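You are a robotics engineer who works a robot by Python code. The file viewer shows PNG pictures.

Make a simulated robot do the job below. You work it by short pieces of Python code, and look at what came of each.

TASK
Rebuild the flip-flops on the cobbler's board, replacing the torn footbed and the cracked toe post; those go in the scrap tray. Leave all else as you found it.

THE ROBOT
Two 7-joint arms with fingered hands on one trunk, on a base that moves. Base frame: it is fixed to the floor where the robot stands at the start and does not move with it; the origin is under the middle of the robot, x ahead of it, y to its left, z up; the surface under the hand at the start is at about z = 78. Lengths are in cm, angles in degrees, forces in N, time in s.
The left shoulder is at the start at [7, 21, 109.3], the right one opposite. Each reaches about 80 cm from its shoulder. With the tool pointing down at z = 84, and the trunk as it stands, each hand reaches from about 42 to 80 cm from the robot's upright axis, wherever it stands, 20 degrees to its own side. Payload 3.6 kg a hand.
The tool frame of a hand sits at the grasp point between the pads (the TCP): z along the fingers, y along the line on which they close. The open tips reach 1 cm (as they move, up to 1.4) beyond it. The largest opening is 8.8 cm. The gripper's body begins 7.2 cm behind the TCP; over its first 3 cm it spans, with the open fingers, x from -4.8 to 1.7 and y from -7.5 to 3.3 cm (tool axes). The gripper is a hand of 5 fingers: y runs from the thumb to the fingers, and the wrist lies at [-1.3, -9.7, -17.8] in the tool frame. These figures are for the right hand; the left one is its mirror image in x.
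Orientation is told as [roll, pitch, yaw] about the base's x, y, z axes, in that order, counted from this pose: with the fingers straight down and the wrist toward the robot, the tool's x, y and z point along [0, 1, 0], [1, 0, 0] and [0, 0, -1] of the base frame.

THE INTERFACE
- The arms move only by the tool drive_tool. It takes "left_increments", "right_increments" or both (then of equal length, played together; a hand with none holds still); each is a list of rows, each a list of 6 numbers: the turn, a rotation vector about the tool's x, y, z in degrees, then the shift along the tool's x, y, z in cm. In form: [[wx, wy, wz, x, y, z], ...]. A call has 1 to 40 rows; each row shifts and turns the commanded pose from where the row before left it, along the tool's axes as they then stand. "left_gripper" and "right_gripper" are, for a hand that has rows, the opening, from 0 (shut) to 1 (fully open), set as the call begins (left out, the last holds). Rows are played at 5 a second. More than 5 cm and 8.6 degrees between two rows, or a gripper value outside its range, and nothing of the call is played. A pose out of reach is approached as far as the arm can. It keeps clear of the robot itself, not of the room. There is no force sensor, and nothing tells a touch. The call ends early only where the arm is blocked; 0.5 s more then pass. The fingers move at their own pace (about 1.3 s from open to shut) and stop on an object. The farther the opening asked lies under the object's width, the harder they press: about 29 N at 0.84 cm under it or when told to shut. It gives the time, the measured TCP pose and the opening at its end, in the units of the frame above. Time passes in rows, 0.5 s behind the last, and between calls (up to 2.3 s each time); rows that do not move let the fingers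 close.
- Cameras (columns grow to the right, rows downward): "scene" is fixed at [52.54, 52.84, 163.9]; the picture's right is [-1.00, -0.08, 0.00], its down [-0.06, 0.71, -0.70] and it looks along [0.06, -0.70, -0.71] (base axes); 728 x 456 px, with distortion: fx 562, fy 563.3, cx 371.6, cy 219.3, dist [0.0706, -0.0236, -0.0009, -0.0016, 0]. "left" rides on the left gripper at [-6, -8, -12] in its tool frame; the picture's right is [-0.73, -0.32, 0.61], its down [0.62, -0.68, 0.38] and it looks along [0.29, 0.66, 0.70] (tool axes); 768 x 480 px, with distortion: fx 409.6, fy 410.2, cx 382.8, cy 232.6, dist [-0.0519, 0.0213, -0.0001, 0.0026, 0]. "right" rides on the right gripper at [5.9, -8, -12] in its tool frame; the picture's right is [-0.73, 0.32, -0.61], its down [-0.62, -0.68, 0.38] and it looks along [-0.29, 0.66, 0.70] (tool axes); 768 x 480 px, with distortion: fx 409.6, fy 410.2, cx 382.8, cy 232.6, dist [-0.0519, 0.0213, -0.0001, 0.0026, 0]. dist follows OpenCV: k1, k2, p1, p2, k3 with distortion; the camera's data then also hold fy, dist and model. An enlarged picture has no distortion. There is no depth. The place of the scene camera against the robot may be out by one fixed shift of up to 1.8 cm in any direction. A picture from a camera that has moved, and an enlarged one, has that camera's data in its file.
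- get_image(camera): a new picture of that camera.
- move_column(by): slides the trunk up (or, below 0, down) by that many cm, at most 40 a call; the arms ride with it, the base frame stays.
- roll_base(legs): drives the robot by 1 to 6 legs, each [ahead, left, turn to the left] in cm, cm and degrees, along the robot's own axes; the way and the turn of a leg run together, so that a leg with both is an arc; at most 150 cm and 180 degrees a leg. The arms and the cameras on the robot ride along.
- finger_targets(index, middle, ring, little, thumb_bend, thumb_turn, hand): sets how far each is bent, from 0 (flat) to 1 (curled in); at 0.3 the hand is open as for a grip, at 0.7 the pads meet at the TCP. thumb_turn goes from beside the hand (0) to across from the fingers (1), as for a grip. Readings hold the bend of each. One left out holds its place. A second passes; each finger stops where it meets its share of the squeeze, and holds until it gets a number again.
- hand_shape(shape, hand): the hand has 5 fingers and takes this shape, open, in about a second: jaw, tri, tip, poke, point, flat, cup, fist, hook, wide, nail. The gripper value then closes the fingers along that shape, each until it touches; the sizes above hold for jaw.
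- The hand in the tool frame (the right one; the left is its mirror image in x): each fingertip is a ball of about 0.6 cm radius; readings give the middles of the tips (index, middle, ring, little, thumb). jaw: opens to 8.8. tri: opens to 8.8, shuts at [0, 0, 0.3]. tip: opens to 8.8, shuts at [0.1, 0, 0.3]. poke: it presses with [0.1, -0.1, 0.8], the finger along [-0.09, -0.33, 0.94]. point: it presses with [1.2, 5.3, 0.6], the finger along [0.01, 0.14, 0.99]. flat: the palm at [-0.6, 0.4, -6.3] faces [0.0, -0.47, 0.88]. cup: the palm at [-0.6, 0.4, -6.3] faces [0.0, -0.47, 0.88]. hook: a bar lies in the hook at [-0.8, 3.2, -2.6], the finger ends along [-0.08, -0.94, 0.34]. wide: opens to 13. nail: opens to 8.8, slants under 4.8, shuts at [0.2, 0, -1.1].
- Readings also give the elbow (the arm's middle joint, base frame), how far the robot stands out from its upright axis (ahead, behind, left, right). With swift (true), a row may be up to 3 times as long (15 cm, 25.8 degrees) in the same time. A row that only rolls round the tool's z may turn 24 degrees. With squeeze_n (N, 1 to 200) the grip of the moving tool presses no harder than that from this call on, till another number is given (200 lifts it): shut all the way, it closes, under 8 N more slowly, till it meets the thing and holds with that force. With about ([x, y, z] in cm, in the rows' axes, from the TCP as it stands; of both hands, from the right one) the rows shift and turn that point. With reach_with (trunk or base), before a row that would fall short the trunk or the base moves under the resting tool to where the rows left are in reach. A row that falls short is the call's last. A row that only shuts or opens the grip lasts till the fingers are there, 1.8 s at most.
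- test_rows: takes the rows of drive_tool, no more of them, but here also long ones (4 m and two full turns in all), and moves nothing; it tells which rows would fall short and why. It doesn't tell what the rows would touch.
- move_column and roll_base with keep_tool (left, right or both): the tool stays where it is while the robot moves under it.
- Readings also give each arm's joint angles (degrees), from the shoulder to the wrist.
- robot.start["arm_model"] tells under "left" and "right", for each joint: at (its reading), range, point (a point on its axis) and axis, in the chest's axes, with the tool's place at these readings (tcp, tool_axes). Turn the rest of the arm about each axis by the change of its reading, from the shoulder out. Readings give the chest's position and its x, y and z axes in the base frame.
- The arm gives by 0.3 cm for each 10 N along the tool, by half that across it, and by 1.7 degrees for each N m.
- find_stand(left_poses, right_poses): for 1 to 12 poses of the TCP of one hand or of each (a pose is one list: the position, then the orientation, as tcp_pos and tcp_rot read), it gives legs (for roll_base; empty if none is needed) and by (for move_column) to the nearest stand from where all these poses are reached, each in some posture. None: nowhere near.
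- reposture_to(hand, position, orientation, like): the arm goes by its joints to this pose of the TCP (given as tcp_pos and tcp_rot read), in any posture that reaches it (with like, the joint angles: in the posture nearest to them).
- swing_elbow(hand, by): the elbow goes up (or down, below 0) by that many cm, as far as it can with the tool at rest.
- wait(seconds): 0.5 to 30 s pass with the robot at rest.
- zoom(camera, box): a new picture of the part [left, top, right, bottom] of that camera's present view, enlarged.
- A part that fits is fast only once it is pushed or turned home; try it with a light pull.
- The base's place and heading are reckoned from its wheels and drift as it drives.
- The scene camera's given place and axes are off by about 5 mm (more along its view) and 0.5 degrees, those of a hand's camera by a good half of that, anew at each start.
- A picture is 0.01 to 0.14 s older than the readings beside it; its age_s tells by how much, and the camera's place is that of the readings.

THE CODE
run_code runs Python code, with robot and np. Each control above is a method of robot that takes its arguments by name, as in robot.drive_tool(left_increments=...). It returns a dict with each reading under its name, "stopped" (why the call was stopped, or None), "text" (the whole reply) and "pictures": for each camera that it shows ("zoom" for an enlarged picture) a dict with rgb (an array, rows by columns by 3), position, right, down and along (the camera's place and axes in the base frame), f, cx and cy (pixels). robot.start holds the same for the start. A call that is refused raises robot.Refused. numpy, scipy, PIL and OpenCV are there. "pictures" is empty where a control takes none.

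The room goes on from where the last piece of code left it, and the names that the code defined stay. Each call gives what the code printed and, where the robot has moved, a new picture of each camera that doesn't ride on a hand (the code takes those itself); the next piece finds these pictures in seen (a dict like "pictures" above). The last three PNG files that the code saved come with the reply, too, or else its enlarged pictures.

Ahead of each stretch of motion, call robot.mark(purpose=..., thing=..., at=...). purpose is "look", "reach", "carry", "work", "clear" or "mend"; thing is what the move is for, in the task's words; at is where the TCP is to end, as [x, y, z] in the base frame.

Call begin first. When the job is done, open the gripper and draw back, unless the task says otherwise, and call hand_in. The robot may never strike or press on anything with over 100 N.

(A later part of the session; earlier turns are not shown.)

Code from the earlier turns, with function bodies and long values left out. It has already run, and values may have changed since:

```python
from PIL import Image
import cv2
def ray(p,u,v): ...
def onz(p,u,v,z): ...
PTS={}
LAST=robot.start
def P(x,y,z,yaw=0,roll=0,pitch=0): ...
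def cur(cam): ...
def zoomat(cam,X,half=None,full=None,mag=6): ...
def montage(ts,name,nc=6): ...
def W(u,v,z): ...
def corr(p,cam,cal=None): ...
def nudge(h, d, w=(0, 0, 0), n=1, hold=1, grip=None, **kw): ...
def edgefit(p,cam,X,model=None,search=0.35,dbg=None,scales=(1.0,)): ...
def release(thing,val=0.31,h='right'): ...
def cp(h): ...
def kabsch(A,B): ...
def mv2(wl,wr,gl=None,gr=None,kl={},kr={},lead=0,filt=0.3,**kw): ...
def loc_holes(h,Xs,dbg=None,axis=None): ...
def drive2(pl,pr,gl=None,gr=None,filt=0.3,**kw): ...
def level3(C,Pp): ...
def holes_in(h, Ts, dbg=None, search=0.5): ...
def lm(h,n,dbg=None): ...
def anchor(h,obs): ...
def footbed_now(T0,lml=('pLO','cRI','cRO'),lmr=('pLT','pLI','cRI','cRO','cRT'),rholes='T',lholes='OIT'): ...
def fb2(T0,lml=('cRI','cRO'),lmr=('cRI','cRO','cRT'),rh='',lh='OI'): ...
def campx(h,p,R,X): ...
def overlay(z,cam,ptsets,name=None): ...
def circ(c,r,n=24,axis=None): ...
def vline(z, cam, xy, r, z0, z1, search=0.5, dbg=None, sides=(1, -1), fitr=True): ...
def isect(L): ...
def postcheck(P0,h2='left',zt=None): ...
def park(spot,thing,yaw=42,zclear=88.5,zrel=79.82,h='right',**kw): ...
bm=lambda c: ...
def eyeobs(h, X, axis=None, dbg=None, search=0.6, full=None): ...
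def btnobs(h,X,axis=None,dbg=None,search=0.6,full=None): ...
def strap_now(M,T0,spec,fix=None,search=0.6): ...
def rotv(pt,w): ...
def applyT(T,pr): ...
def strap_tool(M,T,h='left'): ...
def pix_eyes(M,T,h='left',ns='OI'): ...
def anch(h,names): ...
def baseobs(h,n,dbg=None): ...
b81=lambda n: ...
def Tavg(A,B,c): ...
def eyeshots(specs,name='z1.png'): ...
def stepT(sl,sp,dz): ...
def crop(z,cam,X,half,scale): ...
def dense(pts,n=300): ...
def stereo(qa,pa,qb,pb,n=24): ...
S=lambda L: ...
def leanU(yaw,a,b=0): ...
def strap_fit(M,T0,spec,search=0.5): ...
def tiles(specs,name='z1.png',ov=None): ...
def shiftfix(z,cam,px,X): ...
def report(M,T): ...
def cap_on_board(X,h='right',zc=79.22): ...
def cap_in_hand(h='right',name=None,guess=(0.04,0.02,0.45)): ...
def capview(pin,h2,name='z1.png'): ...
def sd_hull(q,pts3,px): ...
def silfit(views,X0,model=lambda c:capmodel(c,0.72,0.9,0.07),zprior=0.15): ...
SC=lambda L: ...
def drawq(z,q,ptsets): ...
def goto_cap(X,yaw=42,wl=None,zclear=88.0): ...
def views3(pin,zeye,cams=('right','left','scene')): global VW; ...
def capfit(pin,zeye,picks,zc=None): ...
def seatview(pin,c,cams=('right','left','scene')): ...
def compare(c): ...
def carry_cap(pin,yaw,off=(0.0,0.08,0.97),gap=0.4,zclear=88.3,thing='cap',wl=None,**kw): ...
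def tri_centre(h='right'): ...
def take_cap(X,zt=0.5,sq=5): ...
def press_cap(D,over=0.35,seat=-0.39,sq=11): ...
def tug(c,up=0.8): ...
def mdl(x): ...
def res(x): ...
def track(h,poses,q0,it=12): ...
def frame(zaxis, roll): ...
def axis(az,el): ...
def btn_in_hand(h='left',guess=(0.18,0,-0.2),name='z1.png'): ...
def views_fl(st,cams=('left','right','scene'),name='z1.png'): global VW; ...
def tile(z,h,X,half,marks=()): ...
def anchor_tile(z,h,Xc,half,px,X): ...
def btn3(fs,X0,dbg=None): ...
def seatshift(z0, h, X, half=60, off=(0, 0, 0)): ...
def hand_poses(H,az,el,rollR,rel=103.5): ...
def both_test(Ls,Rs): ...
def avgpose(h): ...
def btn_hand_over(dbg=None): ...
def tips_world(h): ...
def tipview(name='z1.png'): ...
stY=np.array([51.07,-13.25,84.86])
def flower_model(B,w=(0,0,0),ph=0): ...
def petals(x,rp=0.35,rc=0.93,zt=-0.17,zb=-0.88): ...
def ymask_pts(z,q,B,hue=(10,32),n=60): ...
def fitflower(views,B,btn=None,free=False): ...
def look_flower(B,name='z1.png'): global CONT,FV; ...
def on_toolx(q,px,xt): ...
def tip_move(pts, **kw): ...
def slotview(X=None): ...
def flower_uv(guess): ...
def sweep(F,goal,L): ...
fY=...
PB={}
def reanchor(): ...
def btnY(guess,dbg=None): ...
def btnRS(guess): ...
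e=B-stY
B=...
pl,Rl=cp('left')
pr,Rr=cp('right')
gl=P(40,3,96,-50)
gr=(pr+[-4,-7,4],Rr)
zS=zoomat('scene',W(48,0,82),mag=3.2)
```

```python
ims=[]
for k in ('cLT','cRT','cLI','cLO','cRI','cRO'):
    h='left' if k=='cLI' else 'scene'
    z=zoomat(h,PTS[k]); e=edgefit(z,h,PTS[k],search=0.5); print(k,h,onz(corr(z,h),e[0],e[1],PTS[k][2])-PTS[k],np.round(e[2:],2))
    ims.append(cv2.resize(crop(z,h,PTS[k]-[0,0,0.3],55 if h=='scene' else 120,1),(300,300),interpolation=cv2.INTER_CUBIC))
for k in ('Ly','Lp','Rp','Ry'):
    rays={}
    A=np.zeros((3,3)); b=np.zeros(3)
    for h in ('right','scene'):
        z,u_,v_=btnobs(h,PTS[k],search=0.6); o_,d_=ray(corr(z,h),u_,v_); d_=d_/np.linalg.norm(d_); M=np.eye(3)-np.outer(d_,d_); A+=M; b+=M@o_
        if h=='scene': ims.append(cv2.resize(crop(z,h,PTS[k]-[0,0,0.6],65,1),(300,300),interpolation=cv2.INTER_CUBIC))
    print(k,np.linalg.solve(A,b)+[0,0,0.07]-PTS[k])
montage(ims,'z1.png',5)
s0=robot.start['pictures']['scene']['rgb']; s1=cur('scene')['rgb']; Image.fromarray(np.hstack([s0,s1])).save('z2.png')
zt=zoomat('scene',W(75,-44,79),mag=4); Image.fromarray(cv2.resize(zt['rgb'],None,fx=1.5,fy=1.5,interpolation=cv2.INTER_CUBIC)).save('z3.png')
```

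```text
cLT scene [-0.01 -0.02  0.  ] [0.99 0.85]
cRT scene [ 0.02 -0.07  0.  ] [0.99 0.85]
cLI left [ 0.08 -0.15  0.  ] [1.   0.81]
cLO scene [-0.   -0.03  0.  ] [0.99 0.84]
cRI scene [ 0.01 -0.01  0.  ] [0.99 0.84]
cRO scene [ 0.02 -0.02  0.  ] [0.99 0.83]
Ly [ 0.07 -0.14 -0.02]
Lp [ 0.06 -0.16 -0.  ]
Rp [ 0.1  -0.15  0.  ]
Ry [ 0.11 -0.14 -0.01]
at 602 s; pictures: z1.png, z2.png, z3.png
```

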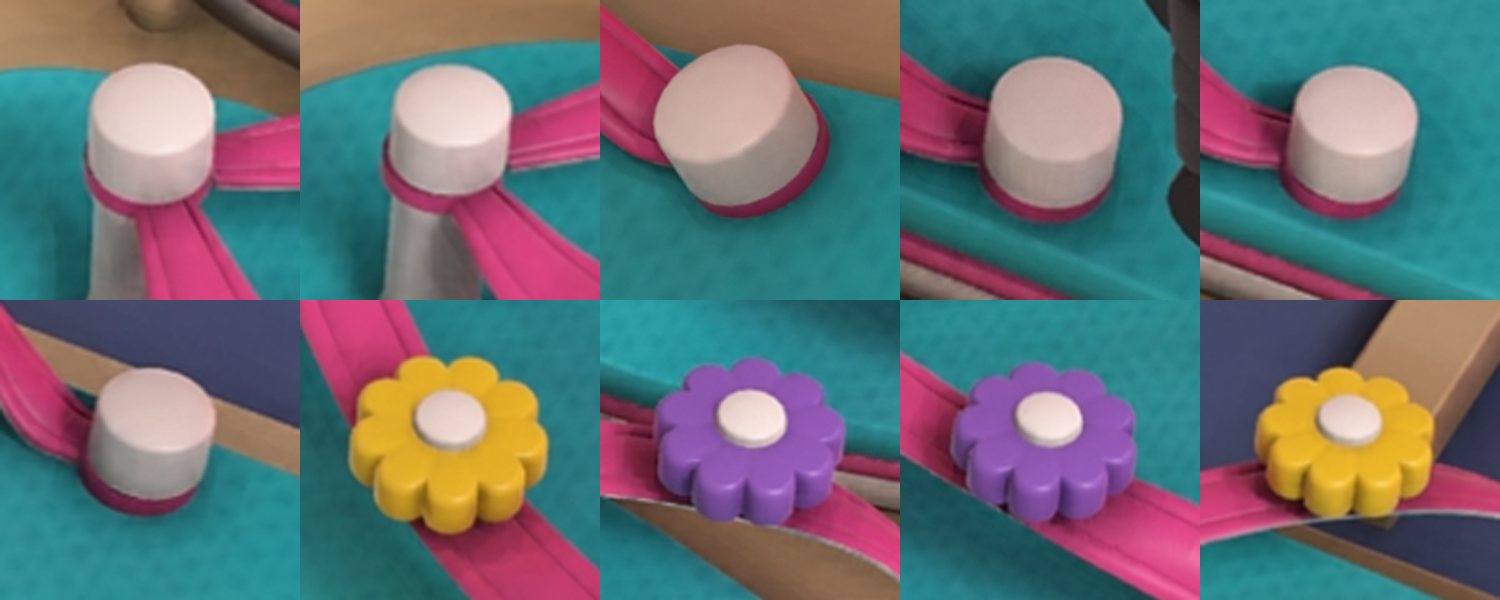

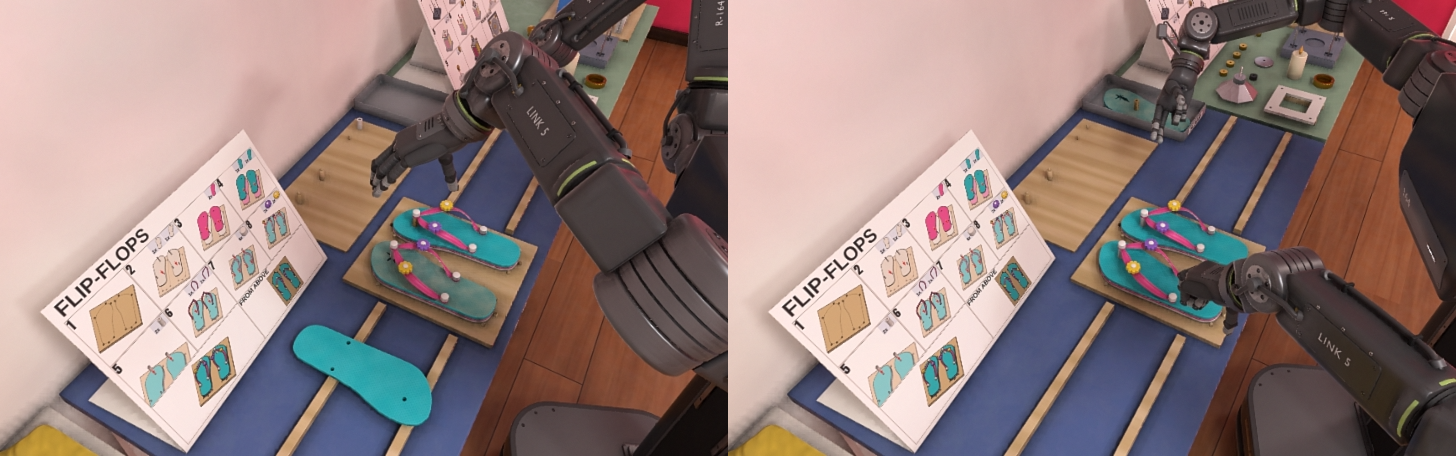

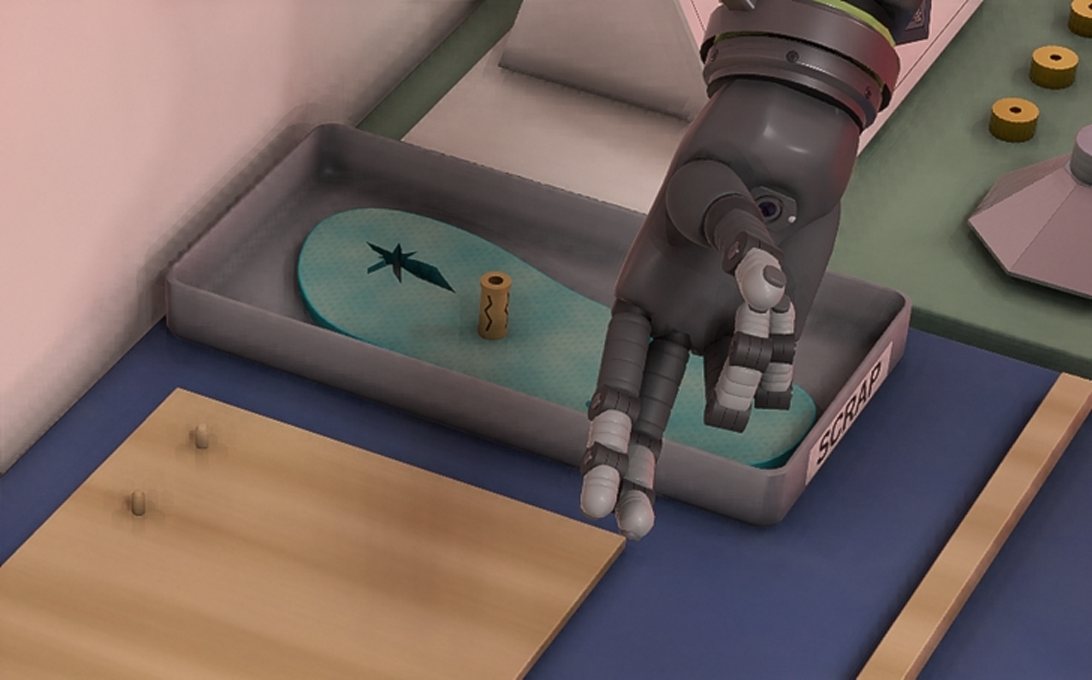

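Request:
hand_in()

```text
Handed in.
```

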